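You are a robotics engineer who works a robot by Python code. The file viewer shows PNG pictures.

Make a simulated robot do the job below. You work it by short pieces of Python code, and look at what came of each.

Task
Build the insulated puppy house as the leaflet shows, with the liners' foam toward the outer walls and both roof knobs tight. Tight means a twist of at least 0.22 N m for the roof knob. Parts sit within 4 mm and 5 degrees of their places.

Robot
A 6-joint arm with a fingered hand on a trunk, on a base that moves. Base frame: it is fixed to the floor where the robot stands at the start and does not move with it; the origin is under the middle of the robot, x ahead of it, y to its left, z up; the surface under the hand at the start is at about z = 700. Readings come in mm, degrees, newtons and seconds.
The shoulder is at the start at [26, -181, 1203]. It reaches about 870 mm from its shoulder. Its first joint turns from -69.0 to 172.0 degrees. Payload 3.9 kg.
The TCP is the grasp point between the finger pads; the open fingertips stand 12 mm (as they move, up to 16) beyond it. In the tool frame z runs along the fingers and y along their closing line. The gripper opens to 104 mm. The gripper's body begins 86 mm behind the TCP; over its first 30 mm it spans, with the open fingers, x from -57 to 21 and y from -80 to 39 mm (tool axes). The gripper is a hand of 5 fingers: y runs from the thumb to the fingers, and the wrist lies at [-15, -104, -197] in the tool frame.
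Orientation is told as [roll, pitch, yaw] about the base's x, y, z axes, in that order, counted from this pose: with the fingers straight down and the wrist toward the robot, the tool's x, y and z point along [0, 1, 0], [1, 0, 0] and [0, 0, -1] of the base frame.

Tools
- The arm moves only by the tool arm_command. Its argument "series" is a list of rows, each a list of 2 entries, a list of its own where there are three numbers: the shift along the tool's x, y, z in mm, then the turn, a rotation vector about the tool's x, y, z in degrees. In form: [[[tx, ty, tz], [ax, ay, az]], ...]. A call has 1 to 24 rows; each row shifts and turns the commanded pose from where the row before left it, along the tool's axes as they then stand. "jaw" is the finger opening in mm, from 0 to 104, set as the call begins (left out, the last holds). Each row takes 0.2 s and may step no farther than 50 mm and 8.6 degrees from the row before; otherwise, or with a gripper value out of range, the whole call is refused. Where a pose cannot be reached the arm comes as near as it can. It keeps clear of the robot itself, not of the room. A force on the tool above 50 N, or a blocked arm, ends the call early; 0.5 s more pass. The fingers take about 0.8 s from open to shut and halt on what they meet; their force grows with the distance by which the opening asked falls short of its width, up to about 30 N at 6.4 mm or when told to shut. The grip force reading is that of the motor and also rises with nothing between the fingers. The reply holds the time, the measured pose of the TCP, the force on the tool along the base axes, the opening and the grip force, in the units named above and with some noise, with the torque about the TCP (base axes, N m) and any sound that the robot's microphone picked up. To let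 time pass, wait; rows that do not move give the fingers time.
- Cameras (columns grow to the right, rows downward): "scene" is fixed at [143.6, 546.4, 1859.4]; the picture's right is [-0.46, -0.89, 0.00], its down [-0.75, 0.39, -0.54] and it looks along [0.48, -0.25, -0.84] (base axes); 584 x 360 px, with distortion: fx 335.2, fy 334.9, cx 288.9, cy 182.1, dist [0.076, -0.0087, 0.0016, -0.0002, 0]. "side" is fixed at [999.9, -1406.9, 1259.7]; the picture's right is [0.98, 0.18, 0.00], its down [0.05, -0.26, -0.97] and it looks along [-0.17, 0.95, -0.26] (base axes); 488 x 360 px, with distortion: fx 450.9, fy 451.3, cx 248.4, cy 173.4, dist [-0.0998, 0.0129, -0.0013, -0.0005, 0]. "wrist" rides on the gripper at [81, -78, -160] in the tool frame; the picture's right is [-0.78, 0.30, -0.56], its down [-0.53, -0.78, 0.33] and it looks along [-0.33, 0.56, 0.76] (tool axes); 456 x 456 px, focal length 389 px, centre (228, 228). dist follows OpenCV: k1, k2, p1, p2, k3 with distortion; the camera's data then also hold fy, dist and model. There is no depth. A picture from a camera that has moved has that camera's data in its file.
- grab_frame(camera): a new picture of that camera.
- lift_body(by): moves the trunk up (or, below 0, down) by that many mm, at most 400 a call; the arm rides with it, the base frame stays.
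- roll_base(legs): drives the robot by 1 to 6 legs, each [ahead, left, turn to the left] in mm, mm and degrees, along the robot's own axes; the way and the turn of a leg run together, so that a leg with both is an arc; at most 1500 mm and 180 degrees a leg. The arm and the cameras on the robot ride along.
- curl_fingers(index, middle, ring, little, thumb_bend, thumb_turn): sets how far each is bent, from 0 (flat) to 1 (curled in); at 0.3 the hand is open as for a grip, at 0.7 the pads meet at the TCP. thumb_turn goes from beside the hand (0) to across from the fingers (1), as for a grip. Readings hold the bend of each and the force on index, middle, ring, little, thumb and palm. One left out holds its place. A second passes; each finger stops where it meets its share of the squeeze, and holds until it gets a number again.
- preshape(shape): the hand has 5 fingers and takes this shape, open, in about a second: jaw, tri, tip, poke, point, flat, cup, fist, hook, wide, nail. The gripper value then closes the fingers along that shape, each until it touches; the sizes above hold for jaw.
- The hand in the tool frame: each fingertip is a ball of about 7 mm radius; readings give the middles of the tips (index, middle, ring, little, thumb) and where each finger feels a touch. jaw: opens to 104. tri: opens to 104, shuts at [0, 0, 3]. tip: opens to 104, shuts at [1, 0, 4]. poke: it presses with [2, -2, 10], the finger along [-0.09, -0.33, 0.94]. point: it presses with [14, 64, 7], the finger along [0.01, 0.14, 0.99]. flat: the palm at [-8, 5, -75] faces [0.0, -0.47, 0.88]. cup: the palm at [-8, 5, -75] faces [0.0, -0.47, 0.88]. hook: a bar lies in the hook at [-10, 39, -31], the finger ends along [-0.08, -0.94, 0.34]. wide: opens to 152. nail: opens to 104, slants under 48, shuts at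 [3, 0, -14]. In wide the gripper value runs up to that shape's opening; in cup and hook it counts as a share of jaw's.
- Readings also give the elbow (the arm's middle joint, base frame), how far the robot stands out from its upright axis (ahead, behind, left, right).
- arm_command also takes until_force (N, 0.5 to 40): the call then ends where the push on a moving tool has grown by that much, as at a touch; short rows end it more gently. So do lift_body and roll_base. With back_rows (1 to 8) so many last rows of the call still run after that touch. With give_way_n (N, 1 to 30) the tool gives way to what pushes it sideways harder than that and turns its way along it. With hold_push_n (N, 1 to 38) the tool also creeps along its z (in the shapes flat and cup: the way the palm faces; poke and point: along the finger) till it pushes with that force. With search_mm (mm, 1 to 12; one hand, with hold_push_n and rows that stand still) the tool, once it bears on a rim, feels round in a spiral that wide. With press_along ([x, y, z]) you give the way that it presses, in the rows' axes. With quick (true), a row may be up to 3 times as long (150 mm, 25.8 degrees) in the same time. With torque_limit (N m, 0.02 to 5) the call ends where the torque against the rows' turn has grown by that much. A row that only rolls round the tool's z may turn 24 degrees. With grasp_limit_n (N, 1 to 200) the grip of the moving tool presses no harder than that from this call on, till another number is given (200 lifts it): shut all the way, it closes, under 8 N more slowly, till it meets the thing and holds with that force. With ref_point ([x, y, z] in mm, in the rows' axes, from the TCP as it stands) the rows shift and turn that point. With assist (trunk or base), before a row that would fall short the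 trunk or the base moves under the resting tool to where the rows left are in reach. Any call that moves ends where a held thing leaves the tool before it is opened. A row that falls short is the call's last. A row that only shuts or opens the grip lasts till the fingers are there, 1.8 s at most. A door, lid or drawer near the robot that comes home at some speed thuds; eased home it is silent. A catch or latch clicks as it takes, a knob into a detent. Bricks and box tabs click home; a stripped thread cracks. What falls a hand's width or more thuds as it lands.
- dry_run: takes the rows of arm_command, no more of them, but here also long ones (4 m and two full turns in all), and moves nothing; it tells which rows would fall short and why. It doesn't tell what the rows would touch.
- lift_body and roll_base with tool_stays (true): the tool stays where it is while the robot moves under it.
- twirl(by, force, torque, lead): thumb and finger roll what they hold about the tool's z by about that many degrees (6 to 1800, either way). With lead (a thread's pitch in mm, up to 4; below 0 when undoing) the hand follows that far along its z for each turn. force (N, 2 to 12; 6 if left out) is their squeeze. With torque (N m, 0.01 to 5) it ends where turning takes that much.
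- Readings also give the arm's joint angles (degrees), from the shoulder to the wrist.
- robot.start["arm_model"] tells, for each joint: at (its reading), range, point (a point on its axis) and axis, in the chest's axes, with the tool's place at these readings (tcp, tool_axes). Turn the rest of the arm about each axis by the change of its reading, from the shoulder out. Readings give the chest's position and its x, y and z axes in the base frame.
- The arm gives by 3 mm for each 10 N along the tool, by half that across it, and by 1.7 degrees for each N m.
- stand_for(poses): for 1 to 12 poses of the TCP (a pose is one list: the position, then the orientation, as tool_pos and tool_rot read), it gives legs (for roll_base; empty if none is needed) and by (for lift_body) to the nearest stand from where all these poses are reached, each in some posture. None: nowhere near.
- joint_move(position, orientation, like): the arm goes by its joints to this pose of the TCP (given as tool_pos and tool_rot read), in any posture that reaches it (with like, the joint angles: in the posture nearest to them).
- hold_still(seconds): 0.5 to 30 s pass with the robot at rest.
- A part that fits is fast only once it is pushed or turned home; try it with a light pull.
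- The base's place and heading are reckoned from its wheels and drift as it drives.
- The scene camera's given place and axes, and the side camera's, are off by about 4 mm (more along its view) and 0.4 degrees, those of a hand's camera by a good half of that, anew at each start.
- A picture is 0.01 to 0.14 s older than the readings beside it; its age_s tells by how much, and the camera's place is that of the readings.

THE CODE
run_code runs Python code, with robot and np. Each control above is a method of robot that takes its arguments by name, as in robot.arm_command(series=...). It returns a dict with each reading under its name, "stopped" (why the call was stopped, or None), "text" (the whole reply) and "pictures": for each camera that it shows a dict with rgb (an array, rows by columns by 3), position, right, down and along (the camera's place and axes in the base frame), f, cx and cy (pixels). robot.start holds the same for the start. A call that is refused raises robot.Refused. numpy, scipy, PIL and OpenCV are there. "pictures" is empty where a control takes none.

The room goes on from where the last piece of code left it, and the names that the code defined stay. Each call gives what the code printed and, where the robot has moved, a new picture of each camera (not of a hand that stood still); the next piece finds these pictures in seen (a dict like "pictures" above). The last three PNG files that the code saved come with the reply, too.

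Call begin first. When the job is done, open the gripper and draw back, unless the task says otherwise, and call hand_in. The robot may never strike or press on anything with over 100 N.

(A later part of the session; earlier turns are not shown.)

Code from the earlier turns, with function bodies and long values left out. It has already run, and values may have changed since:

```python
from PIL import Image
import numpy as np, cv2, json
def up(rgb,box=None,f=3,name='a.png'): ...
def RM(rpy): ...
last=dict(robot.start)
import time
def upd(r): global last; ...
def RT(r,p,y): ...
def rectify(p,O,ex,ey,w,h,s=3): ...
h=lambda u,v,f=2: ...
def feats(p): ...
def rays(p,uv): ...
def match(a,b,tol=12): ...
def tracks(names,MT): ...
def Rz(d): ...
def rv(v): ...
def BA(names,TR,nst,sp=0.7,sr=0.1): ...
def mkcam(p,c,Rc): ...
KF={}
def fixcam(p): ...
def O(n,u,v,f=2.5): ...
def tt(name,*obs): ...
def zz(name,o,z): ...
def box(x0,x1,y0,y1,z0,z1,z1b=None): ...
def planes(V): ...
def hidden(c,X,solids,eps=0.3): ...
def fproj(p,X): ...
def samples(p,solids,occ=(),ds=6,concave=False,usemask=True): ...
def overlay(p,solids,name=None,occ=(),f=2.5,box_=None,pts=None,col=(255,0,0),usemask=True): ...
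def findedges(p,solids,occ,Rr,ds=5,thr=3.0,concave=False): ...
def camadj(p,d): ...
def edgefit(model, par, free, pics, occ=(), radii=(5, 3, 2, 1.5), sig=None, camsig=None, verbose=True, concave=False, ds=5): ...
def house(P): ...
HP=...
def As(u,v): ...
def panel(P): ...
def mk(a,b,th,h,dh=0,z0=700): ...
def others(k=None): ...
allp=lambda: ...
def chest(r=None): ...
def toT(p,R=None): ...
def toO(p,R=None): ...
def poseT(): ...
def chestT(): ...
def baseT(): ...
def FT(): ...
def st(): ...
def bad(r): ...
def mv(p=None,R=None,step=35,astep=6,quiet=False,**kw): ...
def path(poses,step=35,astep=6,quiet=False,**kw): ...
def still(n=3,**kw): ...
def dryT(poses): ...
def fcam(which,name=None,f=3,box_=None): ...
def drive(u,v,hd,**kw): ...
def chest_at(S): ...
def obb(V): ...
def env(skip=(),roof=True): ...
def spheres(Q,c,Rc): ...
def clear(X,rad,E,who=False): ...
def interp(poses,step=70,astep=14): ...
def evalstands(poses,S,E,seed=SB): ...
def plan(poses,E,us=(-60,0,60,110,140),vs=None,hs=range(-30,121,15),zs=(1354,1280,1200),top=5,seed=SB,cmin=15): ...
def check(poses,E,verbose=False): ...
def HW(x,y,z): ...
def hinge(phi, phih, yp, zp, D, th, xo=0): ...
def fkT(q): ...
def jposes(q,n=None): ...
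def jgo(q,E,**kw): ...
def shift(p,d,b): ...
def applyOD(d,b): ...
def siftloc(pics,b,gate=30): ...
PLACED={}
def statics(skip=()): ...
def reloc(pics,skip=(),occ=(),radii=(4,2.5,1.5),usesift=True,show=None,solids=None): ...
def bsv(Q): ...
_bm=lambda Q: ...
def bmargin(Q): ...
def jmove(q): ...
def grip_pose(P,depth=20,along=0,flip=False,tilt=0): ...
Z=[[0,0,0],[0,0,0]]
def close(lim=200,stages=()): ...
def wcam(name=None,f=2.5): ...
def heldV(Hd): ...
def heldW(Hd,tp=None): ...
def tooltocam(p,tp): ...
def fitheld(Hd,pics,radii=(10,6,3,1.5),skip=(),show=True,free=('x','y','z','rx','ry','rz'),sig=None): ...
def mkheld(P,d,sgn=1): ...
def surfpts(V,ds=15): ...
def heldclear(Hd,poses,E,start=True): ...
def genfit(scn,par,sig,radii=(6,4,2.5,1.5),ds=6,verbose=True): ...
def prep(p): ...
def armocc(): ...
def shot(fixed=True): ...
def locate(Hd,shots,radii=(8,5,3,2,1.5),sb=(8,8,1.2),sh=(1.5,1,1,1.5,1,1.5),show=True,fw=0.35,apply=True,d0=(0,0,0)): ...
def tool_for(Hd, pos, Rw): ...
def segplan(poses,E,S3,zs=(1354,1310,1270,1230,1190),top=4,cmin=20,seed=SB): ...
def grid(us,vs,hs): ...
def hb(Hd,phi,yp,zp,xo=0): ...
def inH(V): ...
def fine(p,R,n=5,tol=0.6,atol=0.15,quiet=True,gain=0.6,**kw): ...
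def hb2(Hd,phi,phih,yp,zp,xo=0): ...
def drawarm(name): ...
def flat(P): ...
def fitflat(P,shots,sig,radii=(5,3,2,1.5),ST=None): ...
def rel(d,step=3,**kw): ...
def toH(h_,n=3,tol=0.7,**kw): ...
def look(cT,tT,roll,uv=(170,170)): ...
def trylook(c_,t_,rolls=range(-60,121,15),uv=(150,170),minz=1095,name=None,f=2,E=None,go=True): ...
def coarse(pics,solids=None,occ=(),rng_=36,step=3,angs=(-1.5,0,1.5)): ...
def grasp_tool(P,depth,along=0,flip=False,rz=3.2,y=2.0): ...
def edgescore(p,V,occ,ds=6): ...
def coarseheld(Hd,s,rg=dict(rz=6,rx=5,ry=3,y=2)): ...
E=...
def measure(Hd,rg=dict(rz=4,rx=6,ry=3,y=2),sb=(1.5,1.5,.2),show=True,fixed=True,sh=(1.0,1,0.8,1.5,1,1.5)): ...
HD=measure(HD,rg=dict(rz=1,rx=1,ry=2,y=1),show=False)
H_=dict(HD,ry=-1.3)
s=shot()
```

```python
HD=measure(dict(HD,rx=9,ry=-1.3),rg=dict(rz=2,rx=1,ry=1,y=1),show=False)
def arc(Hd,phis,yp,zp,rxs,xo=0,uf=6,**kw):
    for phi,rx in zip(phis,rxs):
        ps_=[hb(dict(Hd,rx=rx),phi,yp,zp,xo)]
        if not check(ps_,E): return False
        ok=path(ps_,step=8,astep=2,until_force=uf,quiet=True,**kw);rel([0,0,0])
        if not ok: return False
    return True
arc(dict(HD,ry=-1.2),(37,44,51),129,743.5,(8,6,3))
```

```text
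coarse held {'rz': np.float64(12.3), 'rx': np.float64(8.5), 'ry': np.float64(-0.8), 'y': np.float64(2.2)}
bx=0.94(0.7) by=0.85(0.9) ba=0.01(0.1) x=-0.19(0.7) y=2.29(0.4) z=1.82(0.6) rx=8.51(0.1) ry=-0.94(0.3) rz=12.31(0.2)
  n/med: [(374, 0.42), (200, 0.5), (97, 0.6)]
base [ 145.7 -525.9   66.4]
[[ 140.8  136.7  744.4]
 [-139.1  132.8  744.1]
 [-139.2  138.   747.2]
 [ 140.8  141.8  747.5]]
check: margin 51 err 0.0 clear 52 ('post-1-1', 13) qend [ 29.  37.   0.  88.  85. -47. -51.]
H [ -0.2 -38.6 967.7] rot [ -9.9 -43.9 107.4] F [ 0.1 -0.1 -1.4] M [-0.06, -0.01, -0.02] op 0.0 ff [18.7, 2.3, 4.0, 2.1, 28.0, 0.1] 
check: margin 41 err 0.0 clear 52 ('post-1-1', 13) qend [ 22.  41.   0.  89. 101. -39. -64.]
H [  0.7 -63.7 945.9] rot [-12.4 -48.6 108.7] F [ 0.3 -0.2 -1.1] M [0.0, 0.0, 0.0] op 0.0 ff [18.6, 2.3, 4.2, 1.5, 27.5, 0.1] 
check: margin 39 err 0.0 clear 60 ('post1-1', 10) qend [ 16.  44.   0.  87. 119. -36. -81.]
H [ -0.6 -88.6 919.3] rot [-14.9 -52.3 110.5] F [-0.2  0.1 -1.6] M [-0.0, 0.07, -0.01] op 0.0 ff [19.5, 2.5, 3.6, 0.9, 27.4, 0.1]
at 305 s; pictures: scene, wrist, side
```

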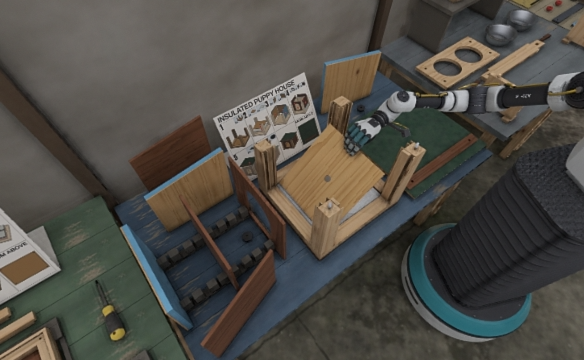

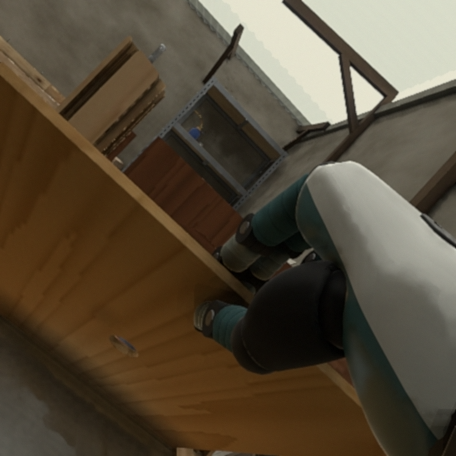

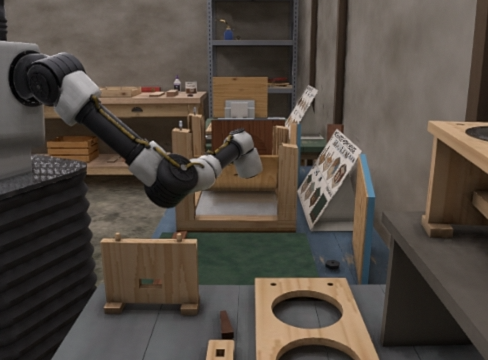

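```python
H_=dict(HD,ry=-1.0,rz=9)
arc(H_,(56,61),129,743,(-1,-5),grasp_limit_n=14)
for i in range(13):
    F=rel([0,2,0],until_force=6)
    if F[1]<-4 or last['stopped']: break
p=inH(poseT()[0]);print('pivot y est',p[1]+np.sqrt(280**2-(p[2]-744)**2))
fcam('scene','c.png',8,(255,140,385,250));None
```

```text
check: margin 36 err 0.0 clear 66 ('post1-1', 12) qend [ 13.  46.   0.  86. 128. -33. -87.]
H [  -0.6 -100.7  900.6] rot [-11.7 -54.2 106. ] F [ 0.   0.3 -1.5] M [0.03, 0.12, -0.07] op 0.0 ff [10.6, 1.1, 0.0, 0.0, 13.2, 0.1] 
check: margin 28 err 0.0 clear 68 ('post1-1', 12) qend [ 11.  46.   0.  83. 136. -35. -96.]
H [   2.2 -117.1  878. ] rot [-12.  -55.2 105.3] F [-0.2  0.2 -1.5] M [0.04, 0.06, -0.02] op 0.0 ff [9.9, 1.5, 0.1, 0.0, 12.7, 0.0] 
H [   0.6 -115.1  878.2] rot [-12.1 -55.1 105.4] F [ 0.2 -0.5 -0.6] M [0.06, 0.06, 0.0] op 0.0 ff [10.0, 1.5, 0.2, 0.0, 12.7, 0.0] 
H [   0.9 -113.3  879. ] rot [-12.1 -55.1 105.4] F [ 0.5 -0.8 -0.9] M [0.05, 0.06, 0.01] op 0.0 ff [10.2, 1.5, 0.1, 0.1, 12.9, 0.0] 
H [   0.5 -111.3  877.1] rot [-12.1 -55.1 105.4] F [ 0.1 -0.9 -1. ] M [0.04, 0.07, -0.02] op 0.0 ff [10.1, 1.5, 0.1, 0.0, 12.8, 0.1] 
H [   0.8 -108.2  877.2] rot [-12.1 -55.2 105.5] F [ 0.  -1.4 -1. ] M [0.02, 0.09, -0.02] op 0.0 ff [10.1, 1.5, 0.0, 0.1, 12.9, 0.0] 
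H [   2.7 -107.8  878.3] rot [-12.1 -55.2 105.5] F [ 0.3 -1.4 -0.4] M [0.03, 0.12, 0.0] op 0.0 ff [10.9, 1.0, 0.2, 0.0, 13.2, 0.0] 
H [   0.4 -104.5  877.6] rot [-12.1 -55.2 105.5] F [ 0.4 -0.9 -0.5] M [0.05, 0.09, 0.0] op 0.0 ff [11.0, 0.9, 0.2, 0.0, 13.2, 0.0] 
H [  -0.3 -102.8  877.4] rot [-12.1 -55.2 105.4] F [ 0.9 -0.9 -0.7] M [0.01, 0.1, -0.04] op 0.0 ff [11.0, 0.9, 0.2, 0.0, 13.3, 0.0] 
H [   2.  -100.6  876.6] rot [-12.1 -55.2 105.4] F [ 0.2 -1.4 -0.3] M [0.02, 0.06, -0.03] op 0.0 ff [10.8, 1.1, 0.2, 0.1, 13.2, 0.0] 
H [   2.9 -101.1  877.4] rot [-11.9 -55.1 105.2] F [ 0.6 -0.9 -0.7] M [0.07, 0.06, -0.08] op 0.0 ff [12.5, 0.7, 0.1, 0.0, 14.3, 0.0] 
H [  0.6 -97.4 877.1] rot [-12.  -55.3 105.4] F [-0.8 -2.7  0.3] M [0.03, 0.09, -0.06] op 0.0 ff [12.6, 0.6, 0.0, 0.1, 14.3, 0.0] 
H [  0.6 -97.  877.4] rot [-12.  -55.3 105.4] F [-0.9 -4.6  1.1] M [0.04, 0.16, -0.01] op 0.0 ff [12.8, 0.7, 0.0, 0.0, 14.7, 0.0] 
pivot y est 149.17718360651116
at 321 s; pictures: scene, wrist, side, c.png
```

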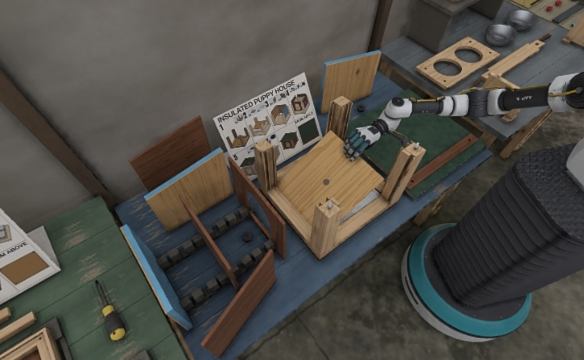

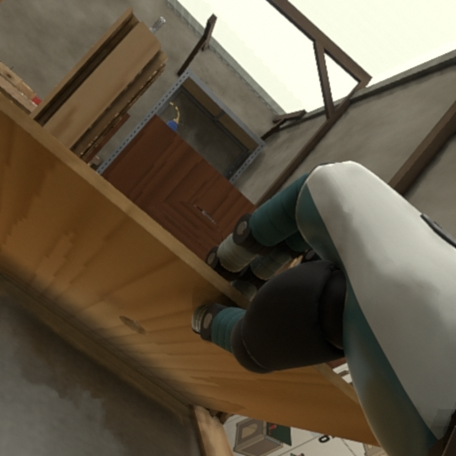

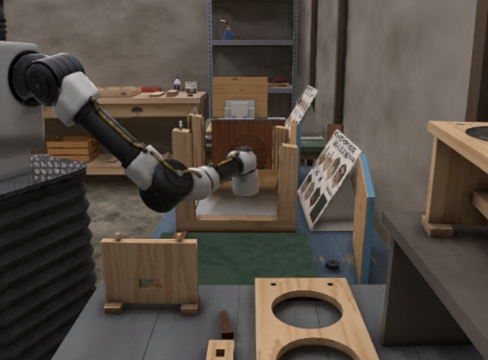

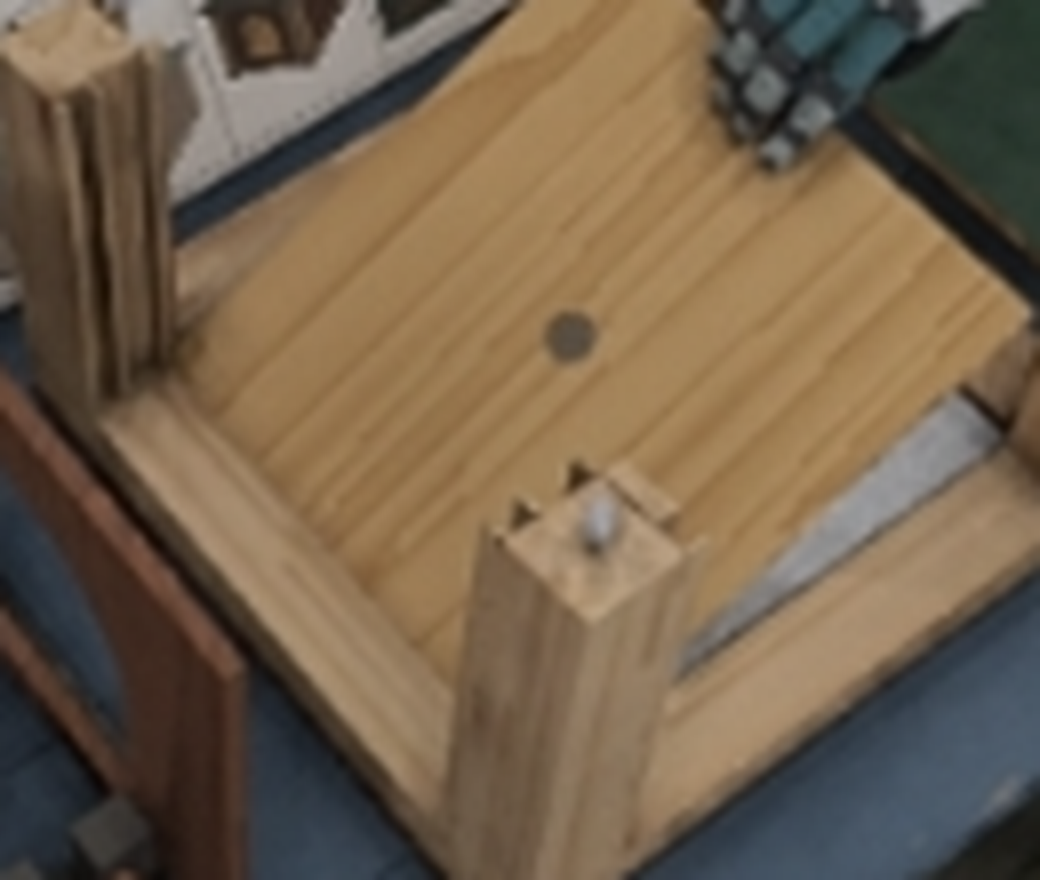

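```python
Rh=RM([-9,-56,101])
def arcz(z,x=0.7,ye=147.5): return HW(x,ye-np.sqrt(280**2-(z-744)**2),z)
print(check([(arcz(830),Rh),(arcz(785),Rh)],E))
for z in (860,840,822,812,804,796,788):
    ok=mv(arcz(z),Rh,step=5,astep=1.5,until_force=5,quiet=True);F=rel([0,0,0])
    if not ok or abs(F[1])>4: break
```

```text
check: margin 21 err 0.0 clear 44 ('rails', 12) qend [  14.   37.    0.   61.  143.  -47. -114.]
True
H [   1.8 -105.3  858. ] rot [ -9.7 -55.8 101.7] F [-1.5 -3.8  0.5] M [0.06, 0.06, -0.01] op 0.0 ff [12.5, 1.0, 0.3, 0.0, 15.0, 0.0] 
H [  -0.3 -115.1  840.9] rot [ -9.1 -56.1 101.3] F [-0.2  0.5 -1.2] M [0.13, 0.08, 0.0] op 0.0 ff [10.6, 2.2, 0.6, 0.0, 14.6, 0.1] 
H [   1.8 -122.2  823. ] rot [ -8.8 -56.1 100.4] F [ 0.   0.3 -0.7] M [0.27, 0.07, -0.02] op 0.5 ff [12.4, 2.4, 0.6, 0.0, 15.8, 0.0] 
H [   1.3 -123.9  813.3] rot [ -8.9 -56.1 100.9] F [-0.1 -1.1  0.3] M [0.4, 0.07, 0.04] op 1.8 ff [13.5, 3.2, 1.3, 0.0, 18.1, 0.0] 
H [   2.  -125.2  804.2] rot [ -9.5 -56.6 101.4] F [-0.6 -0.2  0.3] M [0.48, 0.07, -0.05] op 2.6 ff [14.7, 2.8, 1.4, 0.1, 18.8, 0.0] 
H [  -1.4 -127.9  796.5] rot [ -9.  -56.2 100.7] F [3.2 0.3 1.6] M [0.61, 0.07, -0.06] op 3.0 ff [16.0, 5.1, 1.9, 0.0, 20.9, 0.1] 
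H [   1.  -129.5  787.2] rot [ -8.9 -56.  101.3] F [-1.  -0.3  1.3] M [0.68, 0.09, -0.03] op 3.9 ff [15.7, 5.9, 1.9, 0.0, 20.8, 0.1]
at 336 s; pictures: scene, wrist, side
```

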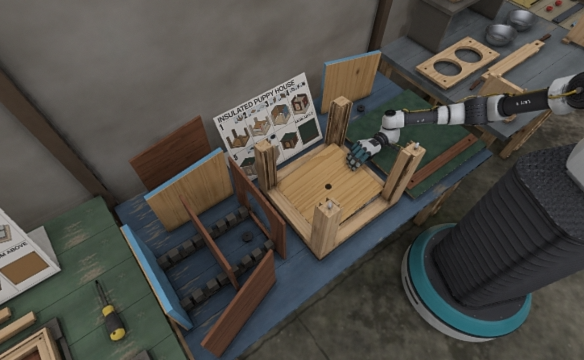

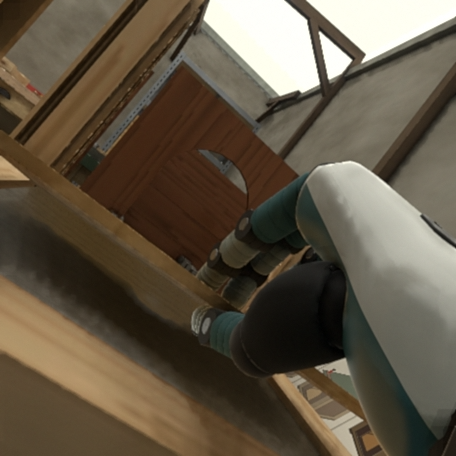

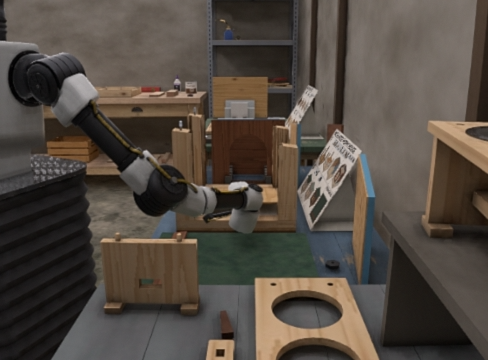

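```python
upd(robot.arm_command(series=[Z]*3,jaw=12));st()
upd(robot.arm_command(series=[Z]*3,jaw=20));st()
rel([0,-1,-12],until_force=4)
rel([0,-34,0],step=2.5,until_force=8)
print([l for l in last['text'].split('\n') if 'sound' in l or 'heard' in l])
up(wcam()['rgb'],None,2,'a.png');fcam('scene','b.png',5,(230,100,430,270));None
```

```text
T pos [ 700.7 -152.4  784.3] rot [ -8.7 -54.9 101.1] F [-1.  -0.5 -0.8] M [0.01, 0.03, 0.01] open 10.1 grip 0.1 ff [0.0, 0.0, 0.1, 0.0, 1.6, 0.1] q [  15   38    0   62  142  -47 -113] stop None
   | mean force: [-0.63, -0.45, -0.46]
   | touch: [-, -, -, -, [-0.1, -16.5, -15.8]]
T pos [ 699.4 -153.3  786.3] rot [ -8.8 -54.9 101.1] F [ 0.6 -0.3 -0.6] M [0.06, -0.03, 0.0] open 20.3 grip 0.0 ff [0.0, 0.0, 0.1, 0.0, 1.5, 0.0] q [  14   38    0   63  142  -46 -112] stop None
   | mean force: [-0.2, -0.35, -1.45]
   | touch: [-, -, -, -, [-1.1, -18.0, -13.6]]
H [   0.6 -130.7  771.9] rot [ -8.6 -54.8 101.1] F [ 0.3 -0.5 -1.2] M [0.06, 0.03, 0.0] op 21.0 ff [0.0, 0.0, 0.0, 0.0, 1.5, 0.1] 
H [  -0.5 -164.1  772.6] rot [ -8.7 -54.8 101.2] F [-0.3 -0.3  0.3] M [0.01, 0.01, 0.0] op 21.0 ff [0.1, 0.1, 0.0, 0.1, 0.0, 0.1] 
[]
at 345 s; pictures: scene, wrist, side, a.png, b.png
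```

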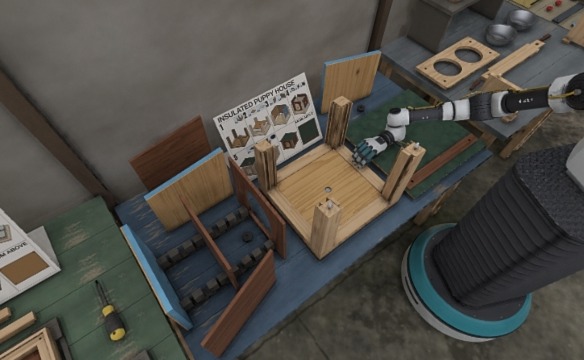

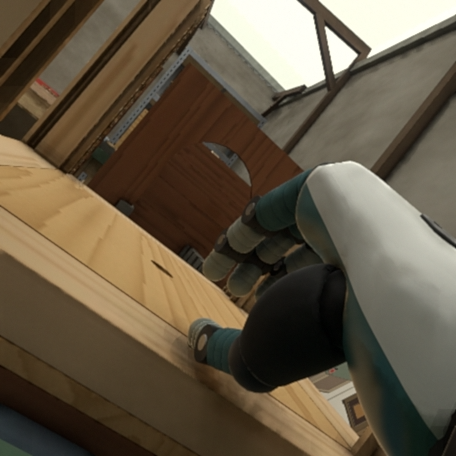

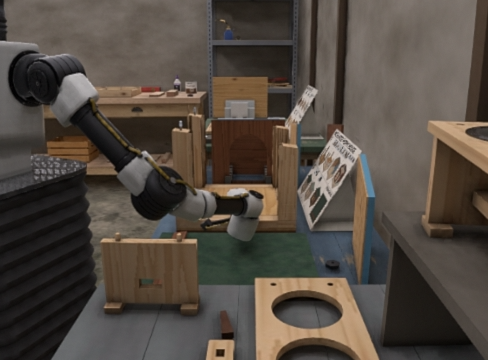

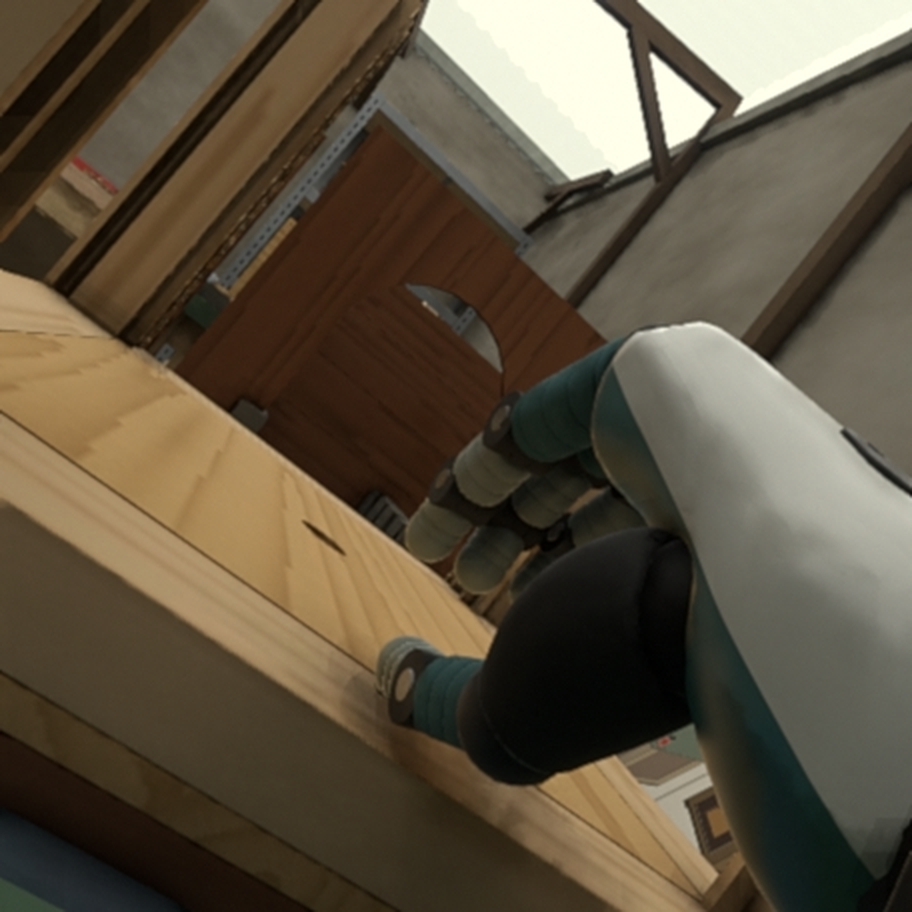

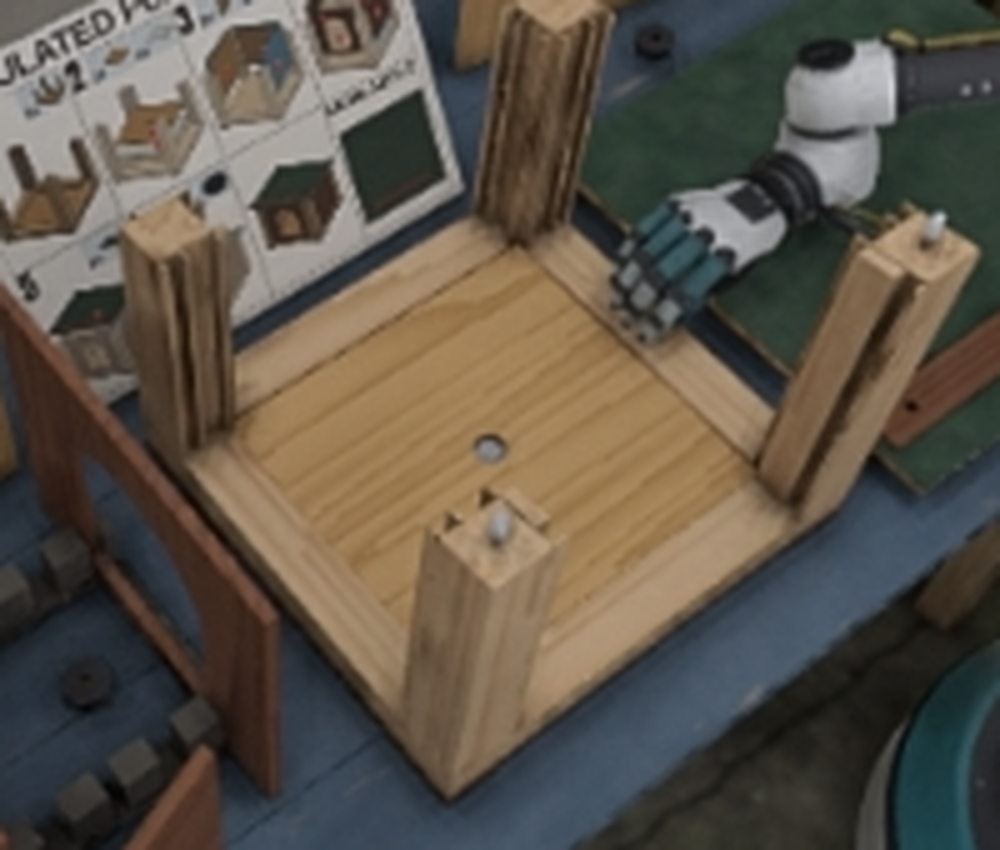

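```python
PLACED['floor']=flat(dict(L=280,W=300,th=6,x=0,y=150,z=740,rx=0,ry=0,rz=0))[0];PLACED.pop('foam')
ps_=[(HW(0,-150,900),RM([0,-50,93])),(HW(0,-80,1040),RM([0,-20,90])),(HW(0,-70,1070),RM([0,-18,88]))]
if check(ps_,E): path(ps_,jaw=104,grasp_limit_n=200)
upd(robot.hold_still(seconds=0.6));KF['f0']=prep(wcam('a.png'))
upd(robot.lift_body(by=140));st()
trylook((640,-120,1260),(531,150,1000),name='f1',uv=(150,150))
trylook((720,-100,1250),(860,150,960),name='f2',uv=(150,150));None
```

```text
check: margin 16 err 0.0 clear 39 ('roof', 9) qend [ 47.  30.   0.  97.  47. -86. -10.]
T pos [ 698.6  -96.2 1070.4] rot [  0.5 -18.   87.9] F [ 0.9 -0.4 -0.8] M [0.02, -0.03, 0.0] open 98.5 grip 0.0 ff [0.1, 0.0, 0.1, 0.1, 0.1, 0.0] q [ 47  31   0  98  48 -86 -10] stop None
T pos [ 698.1  -95.3 1210. ] rot [  0.2 -18.4  87.6] F [ 0.6 -0.4  0.4] M [-0.03, -0.04, 0.0] open 98.5 grip 0.1 ff [0.0, 0.0, 0.1, 0.0, 0.0, 0.1] q [ 46  29   0  94  46 -85 -12] stop None
look (640, -120, 1260) roll -60 margin 26 tcp [ 640.2   56.1 1175. ]
no pose (720, -100, 1250) (860, 150, 960)
at 356 s; pictures: scene, wrist, side, a.png, f1.png
```

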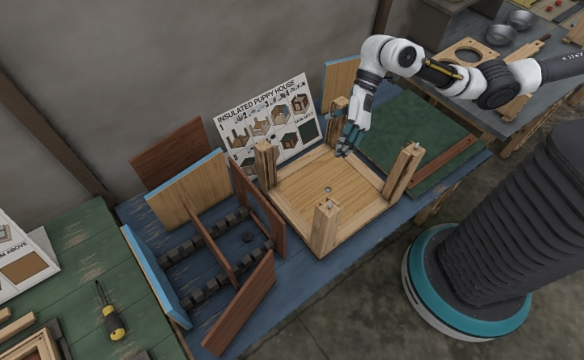

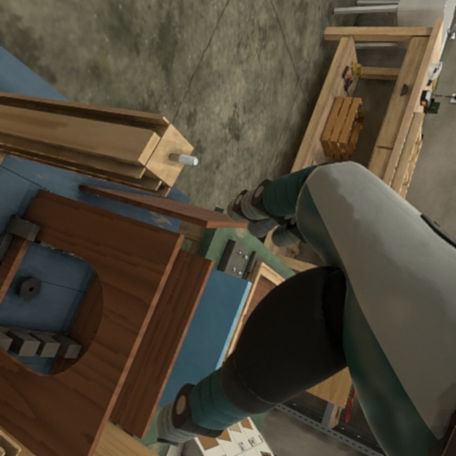

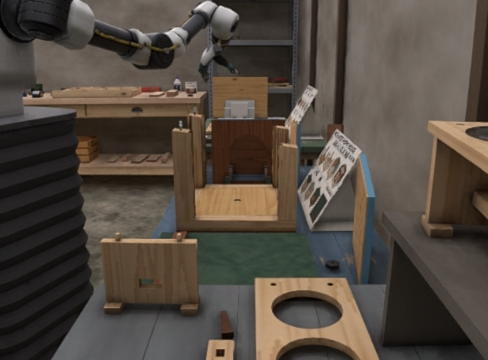

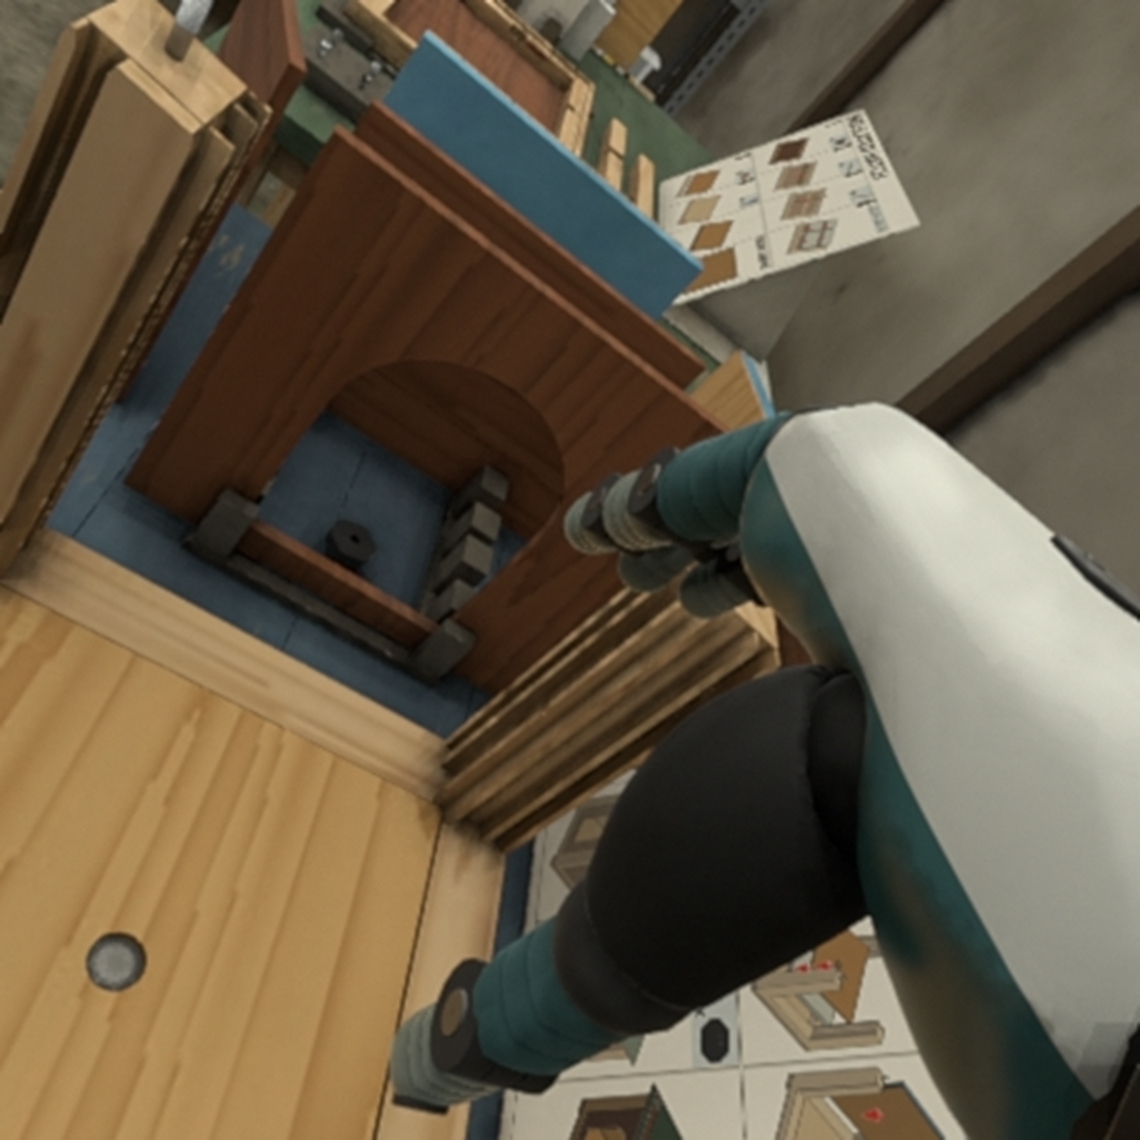

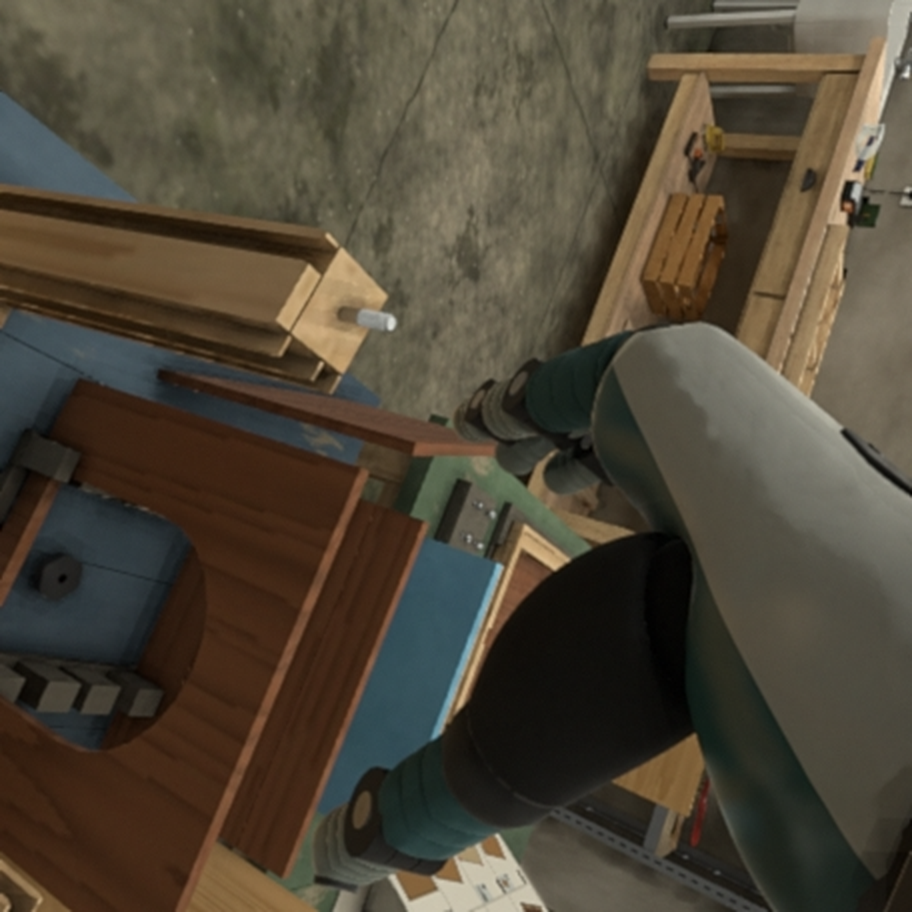

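```python
def house(P):
    a=P['a'];U_=P['Lu']/2;V_=P['Lv']/2;zr=P['zr'];S=[];c=P['c']
    top=lambda x:P['zt']-P['sl']/100*(x+U_-a/2)
    for su in(-1,1):
        S.append(box(su*U_,su*(U_-a),-V_+a,V_-a,P['zb'],zr))
        S.append(box(-U_+a,U_-a,su*V_,su*(V_-a),P['zb'],zr))
        zp=P['zF'] if su<0 else P['zB']
        for sv in(-1,1):
            x0,x1=su*U_,su*(U_-a);S.append(box(x0,x1,sv*V_,sv*(V_-a),P['zb'],zp-1))
            S.append(box(x0-su*c,x1+su*c,sv*(V_-c),sv*(V_-a+c),zp-3,top(x0-su*c),top(x1+su*c)))
            t=P['t'];d=P['d'];offs=[(0,t),(t+P['g1'],2*t+P['g1']),(a-t,a)]
            for o0,o1 in offs: S.append(box(x1,x1-su*d,sv*(V_-o0),sv*(V_-o1),zr,zp))
            if su<0: offs=[(0,t),(t+P['g1'],a)]
            for o0,o1 in offs: S.append(box(su*(U_-o0),su*(U_-o1),sv*(V_-a),sv*(V_-a-d),zr,zp))
    S.append(box(-U_+a,U_-a,-V_+a,V_-a,P['zb'],P['zf']))
    R=Rz(P['yaw']);return [V@R.T+[P['cx'],P['cy'],0] for V in S]
HP.update(c=0.8,zF=1021,zB=975,zt=1025,sl=14)
nm=['s0','a1','a2','a3','b1','b4','b5','c0','c1','d0','d2','e0','f0','f1']
cs={i:(0.4,0.05) for i in range(len(nm))};cs.update({11:(2,.2),12:(2,.2),13:(2,.2)})
H2,ps=edgefit(house,HP,['cx','cy','yaw','Lu','Lv','a','zr','zt','sl','t','d','g1','zF','zB','c'],[KF[n] for n in nm],occ=[PLACED['floor']],radii=(3,2,1.5),camsig=cs,ds=6,sig=dict(c=.5))
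Image.fromarray(np.hstack([overlay(ps[13],house(H2),f=8,box_=(120,100,210,210)),overlay(ps[12],house(H2),f=8,box_=(10,0,120,110))])).save('a.png')
Image.fromarray(np.hstack([overlay(ps[13],[],f=8,box_=(120,100,210,210)),overlay(ps[12],[],f=8,box_=(10,0,120,110))])).save('b.png')
overlay(ps[11],house(H2),'c.png',f=9,box_=(110,120,210,220));None
```

```text
cx=697.33(0.2) cy=-23.60(0.1) yaw=0.21(0.0) Lu=380.80(0.2) Lv=401.08(0.3) a=48.51(0.0) zr=744.81(0.4) zt=1026.70(0.3) sl=14.00(0.1) t=5.43(0.0) d=9.71(0.0) g1=10.97(0.0) zF=1022.70(0.4) zB=974.66(0.3) c=1.52(0.0)
  n/med: [(546, 0.13), (597, 0.14), (1233, 0.15), (868, 0.18), (656, 0.21), (441, 0.15), (723, 0.16), (282, 0.14), (150, 0.13), (956, 0.16), (1006, 0.21), (506, 0.38), (825, 0.27), (465, 0.28)]
at 356 s; pictures: a.png, b.png, c.png
```

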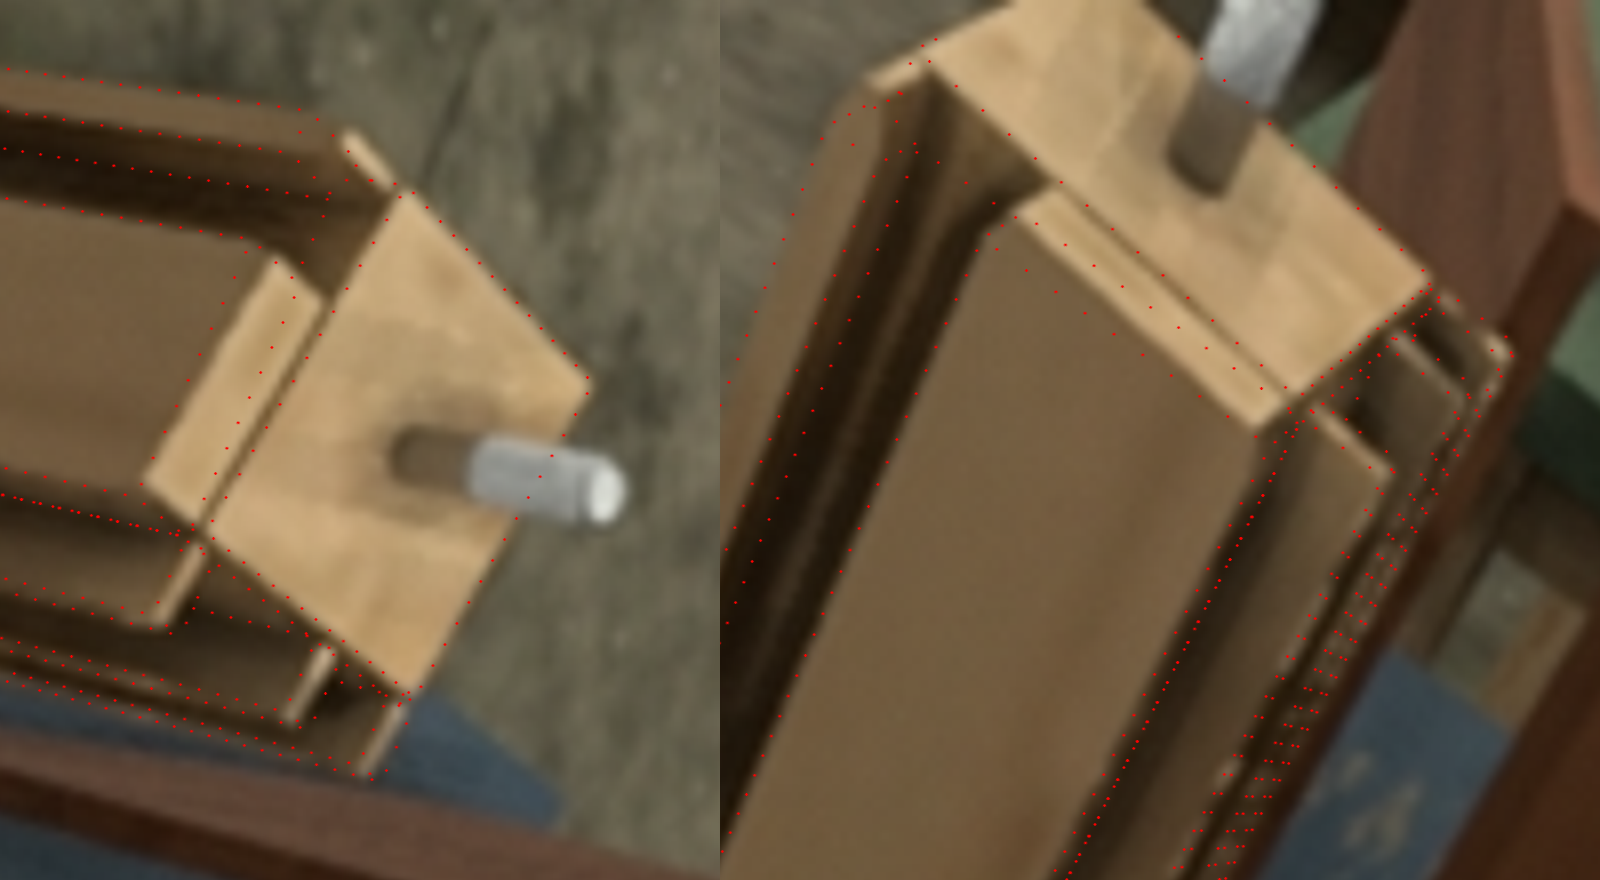

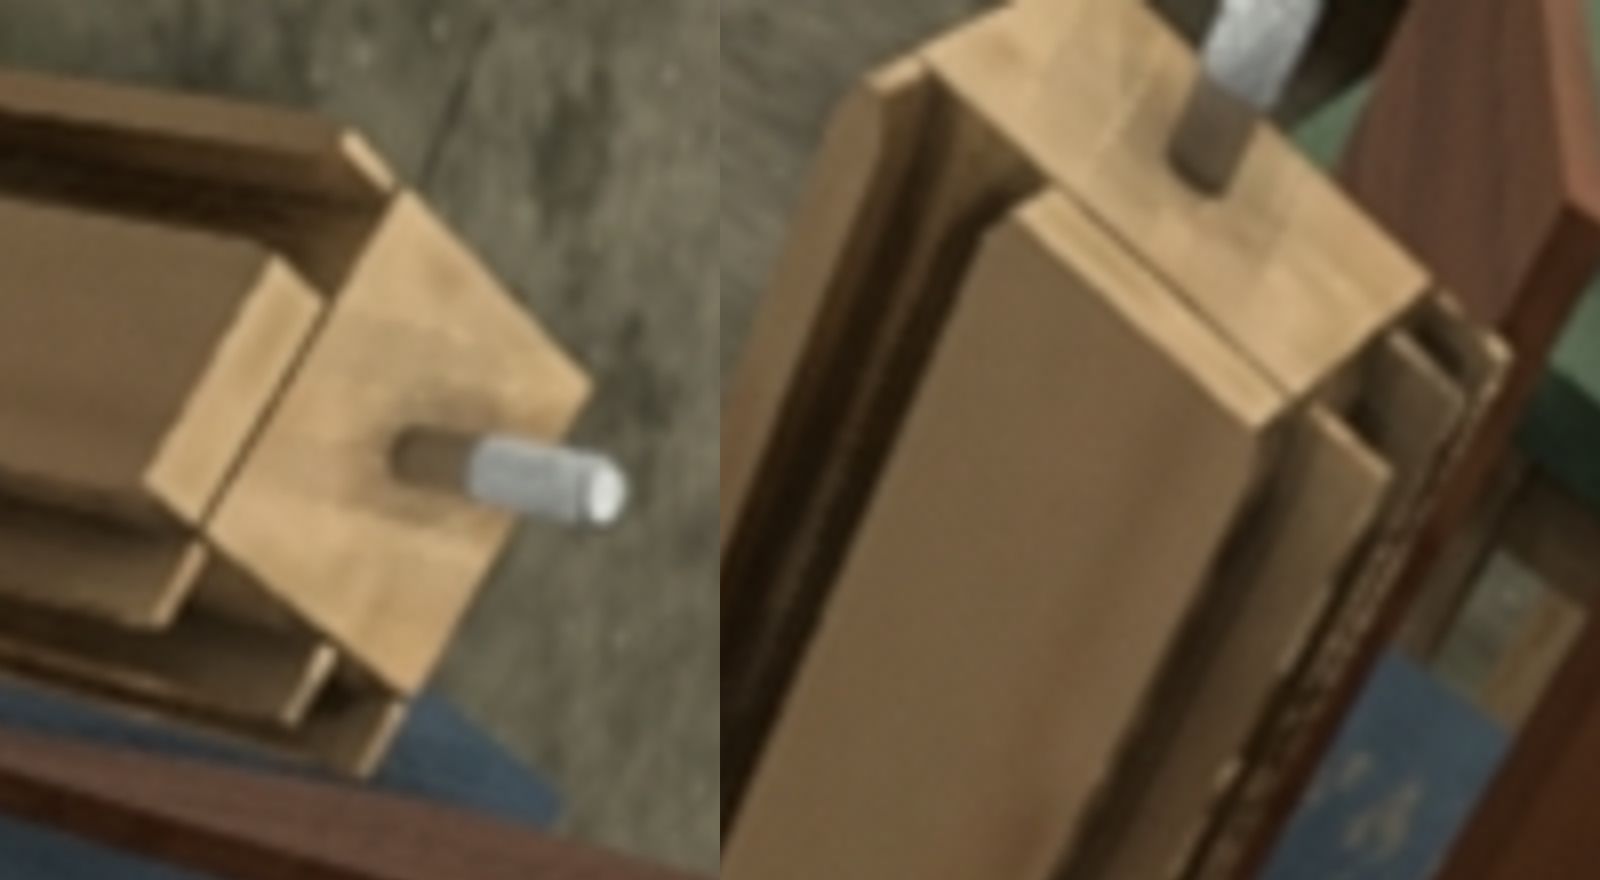

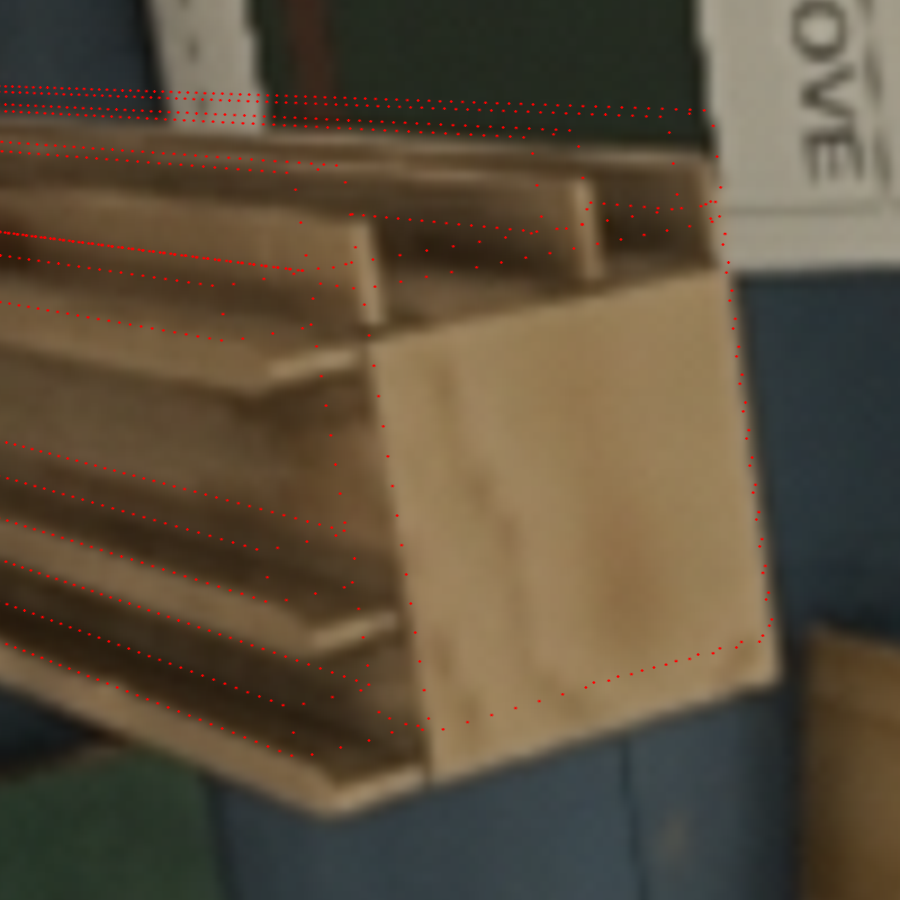

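```python
def house(P):
    a=P['a'];U_=P['Lu']/2;V_=P['Lv']/2;zr=P['zr'];S=[];c=P['c'];ch=P['ch']
    top=lambda x:P['zt']-P['sl']/100*(x+U_-a/2)
    def col(x0,x1,y0,y1,z0,cx0,cx1,cy0,cy1,dz=0):
        if x0>x1: x0,x1,cx0,cx1=x1,x0,cx1,cx0
        if y0>y1: y0,y1,cy0,cy1=y1,y0,cy1,cy0
        B=box(x0,x1,y0,y1,z0,top(x0)-ch-dz,top(x1)-ch-dz);xa,xb=x0+cx0*c,x1-cx1*c
        T_=box(xa,xb,y0+cy0*c,y1-cy1*c,0,top(xa)-dz,top(xb)-dz);T_[:4]=B[4:];S.extend([B,T_])
    for su in(-1,1):
        S.append(box(su*U_,su*(U_-a),-V_+a,V_-a,P['zb'],zr))
        S.append(box(-U_+a,U_-a,su*V_,su*(V_-a),P['zb'],zr))
        for sv in(-1,1):
            x0,x1=su*U_,su*(U_-a);col(x0,x1,sv*V_,sv*(V_-a),P['zb'],1,1,1,1)
            t=P['t'];d=P['d'];offs=[(0,t),(t+P['g1'],2*t+P['g1']),(a-t,a)]
            for o0,o1 in offs: col(x1,x1-su*d,sv*(V_-o0),sv*(V_-o1),zr,0,0,1,1,P['dz'])
            if su<0: offs=[(0,t),(t+P['g1'],a)]
            for o0,o1 in offs: col(su*(U_-o0),su*(U_-o1),sv*(V_-a),sv*(V_-a-d),zr,1,1,0,0,P['dz'])
    R=Rz(P['yaw']);return [V@R.T+[P['cx'],P['cy'],0] for V in S]
HP=dict(H2,c=1.5,ch=5,dz=0.5,t=5,g1=11,a=48,Lu=380.4,Lv=400.6,d=10)
nm=['s0','a1','a2','a3','b1','b4','b5','c0','c1','d0','d2','e0','f0','f1']
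KF['e0']=shift(KF['e0'],[0,5.5,0],[0,0]);KF['e0'].pop('kp',None)
t=time.time()
H2,ps=edgefit(house,HP,['cx','cy','yaw','Lu','Lv','a','zr','zt','sl','t','d','g1','c','dz'],[KF[n] for n in nm],occ=[PLACED['floor']],radii=(3,2,1.5),camsig=cs,ds=7,sig=dict(c=.5))
print(time.time()-t,[ps[i]['position']-KF[nm[i]]['position'] for i in (11,12,13)])
Image.fromarray(np.hstack([overlay(ps[13],house(H2),f=7,box_=(120,100,210,210)),overlay(ps[11],house(H2),f=7,box_=(110,110,210,220))])).save('a.png')
```

```text
cx=697.38(0.2) cy=-23.66(0.1) yaw=0.21(0.0) Lu=380.80(0.3) Lv=401.04(0.3) a=48.52(0.0) zr=744.97(0.4) zt=1026.96(0.3) sl=14.04(0.1) t=5.43(0.0) d=9.71(0.0) g1=10.98(0.0) c=1.56(0.0) dz=0.37(0.1)
  n/med: [(476, 0.12), (530, 0.14), (1079, 0.15), (761, 0.19), (568, 0.2), (389, 0.15), (631, 0.16), (242, 0.13), (149, 0.14), (871, 0.16), (902, 0.2), (526, 0.19), (714, 0.26), (404, 0.19)]
16.464086294174194 [array([-1.1, -0.3, -0.5]), array([-1.6,  0.6, -1. ]), array([0.3, 1.1, 0.2])]
at 356 s; pictures: a.png
```

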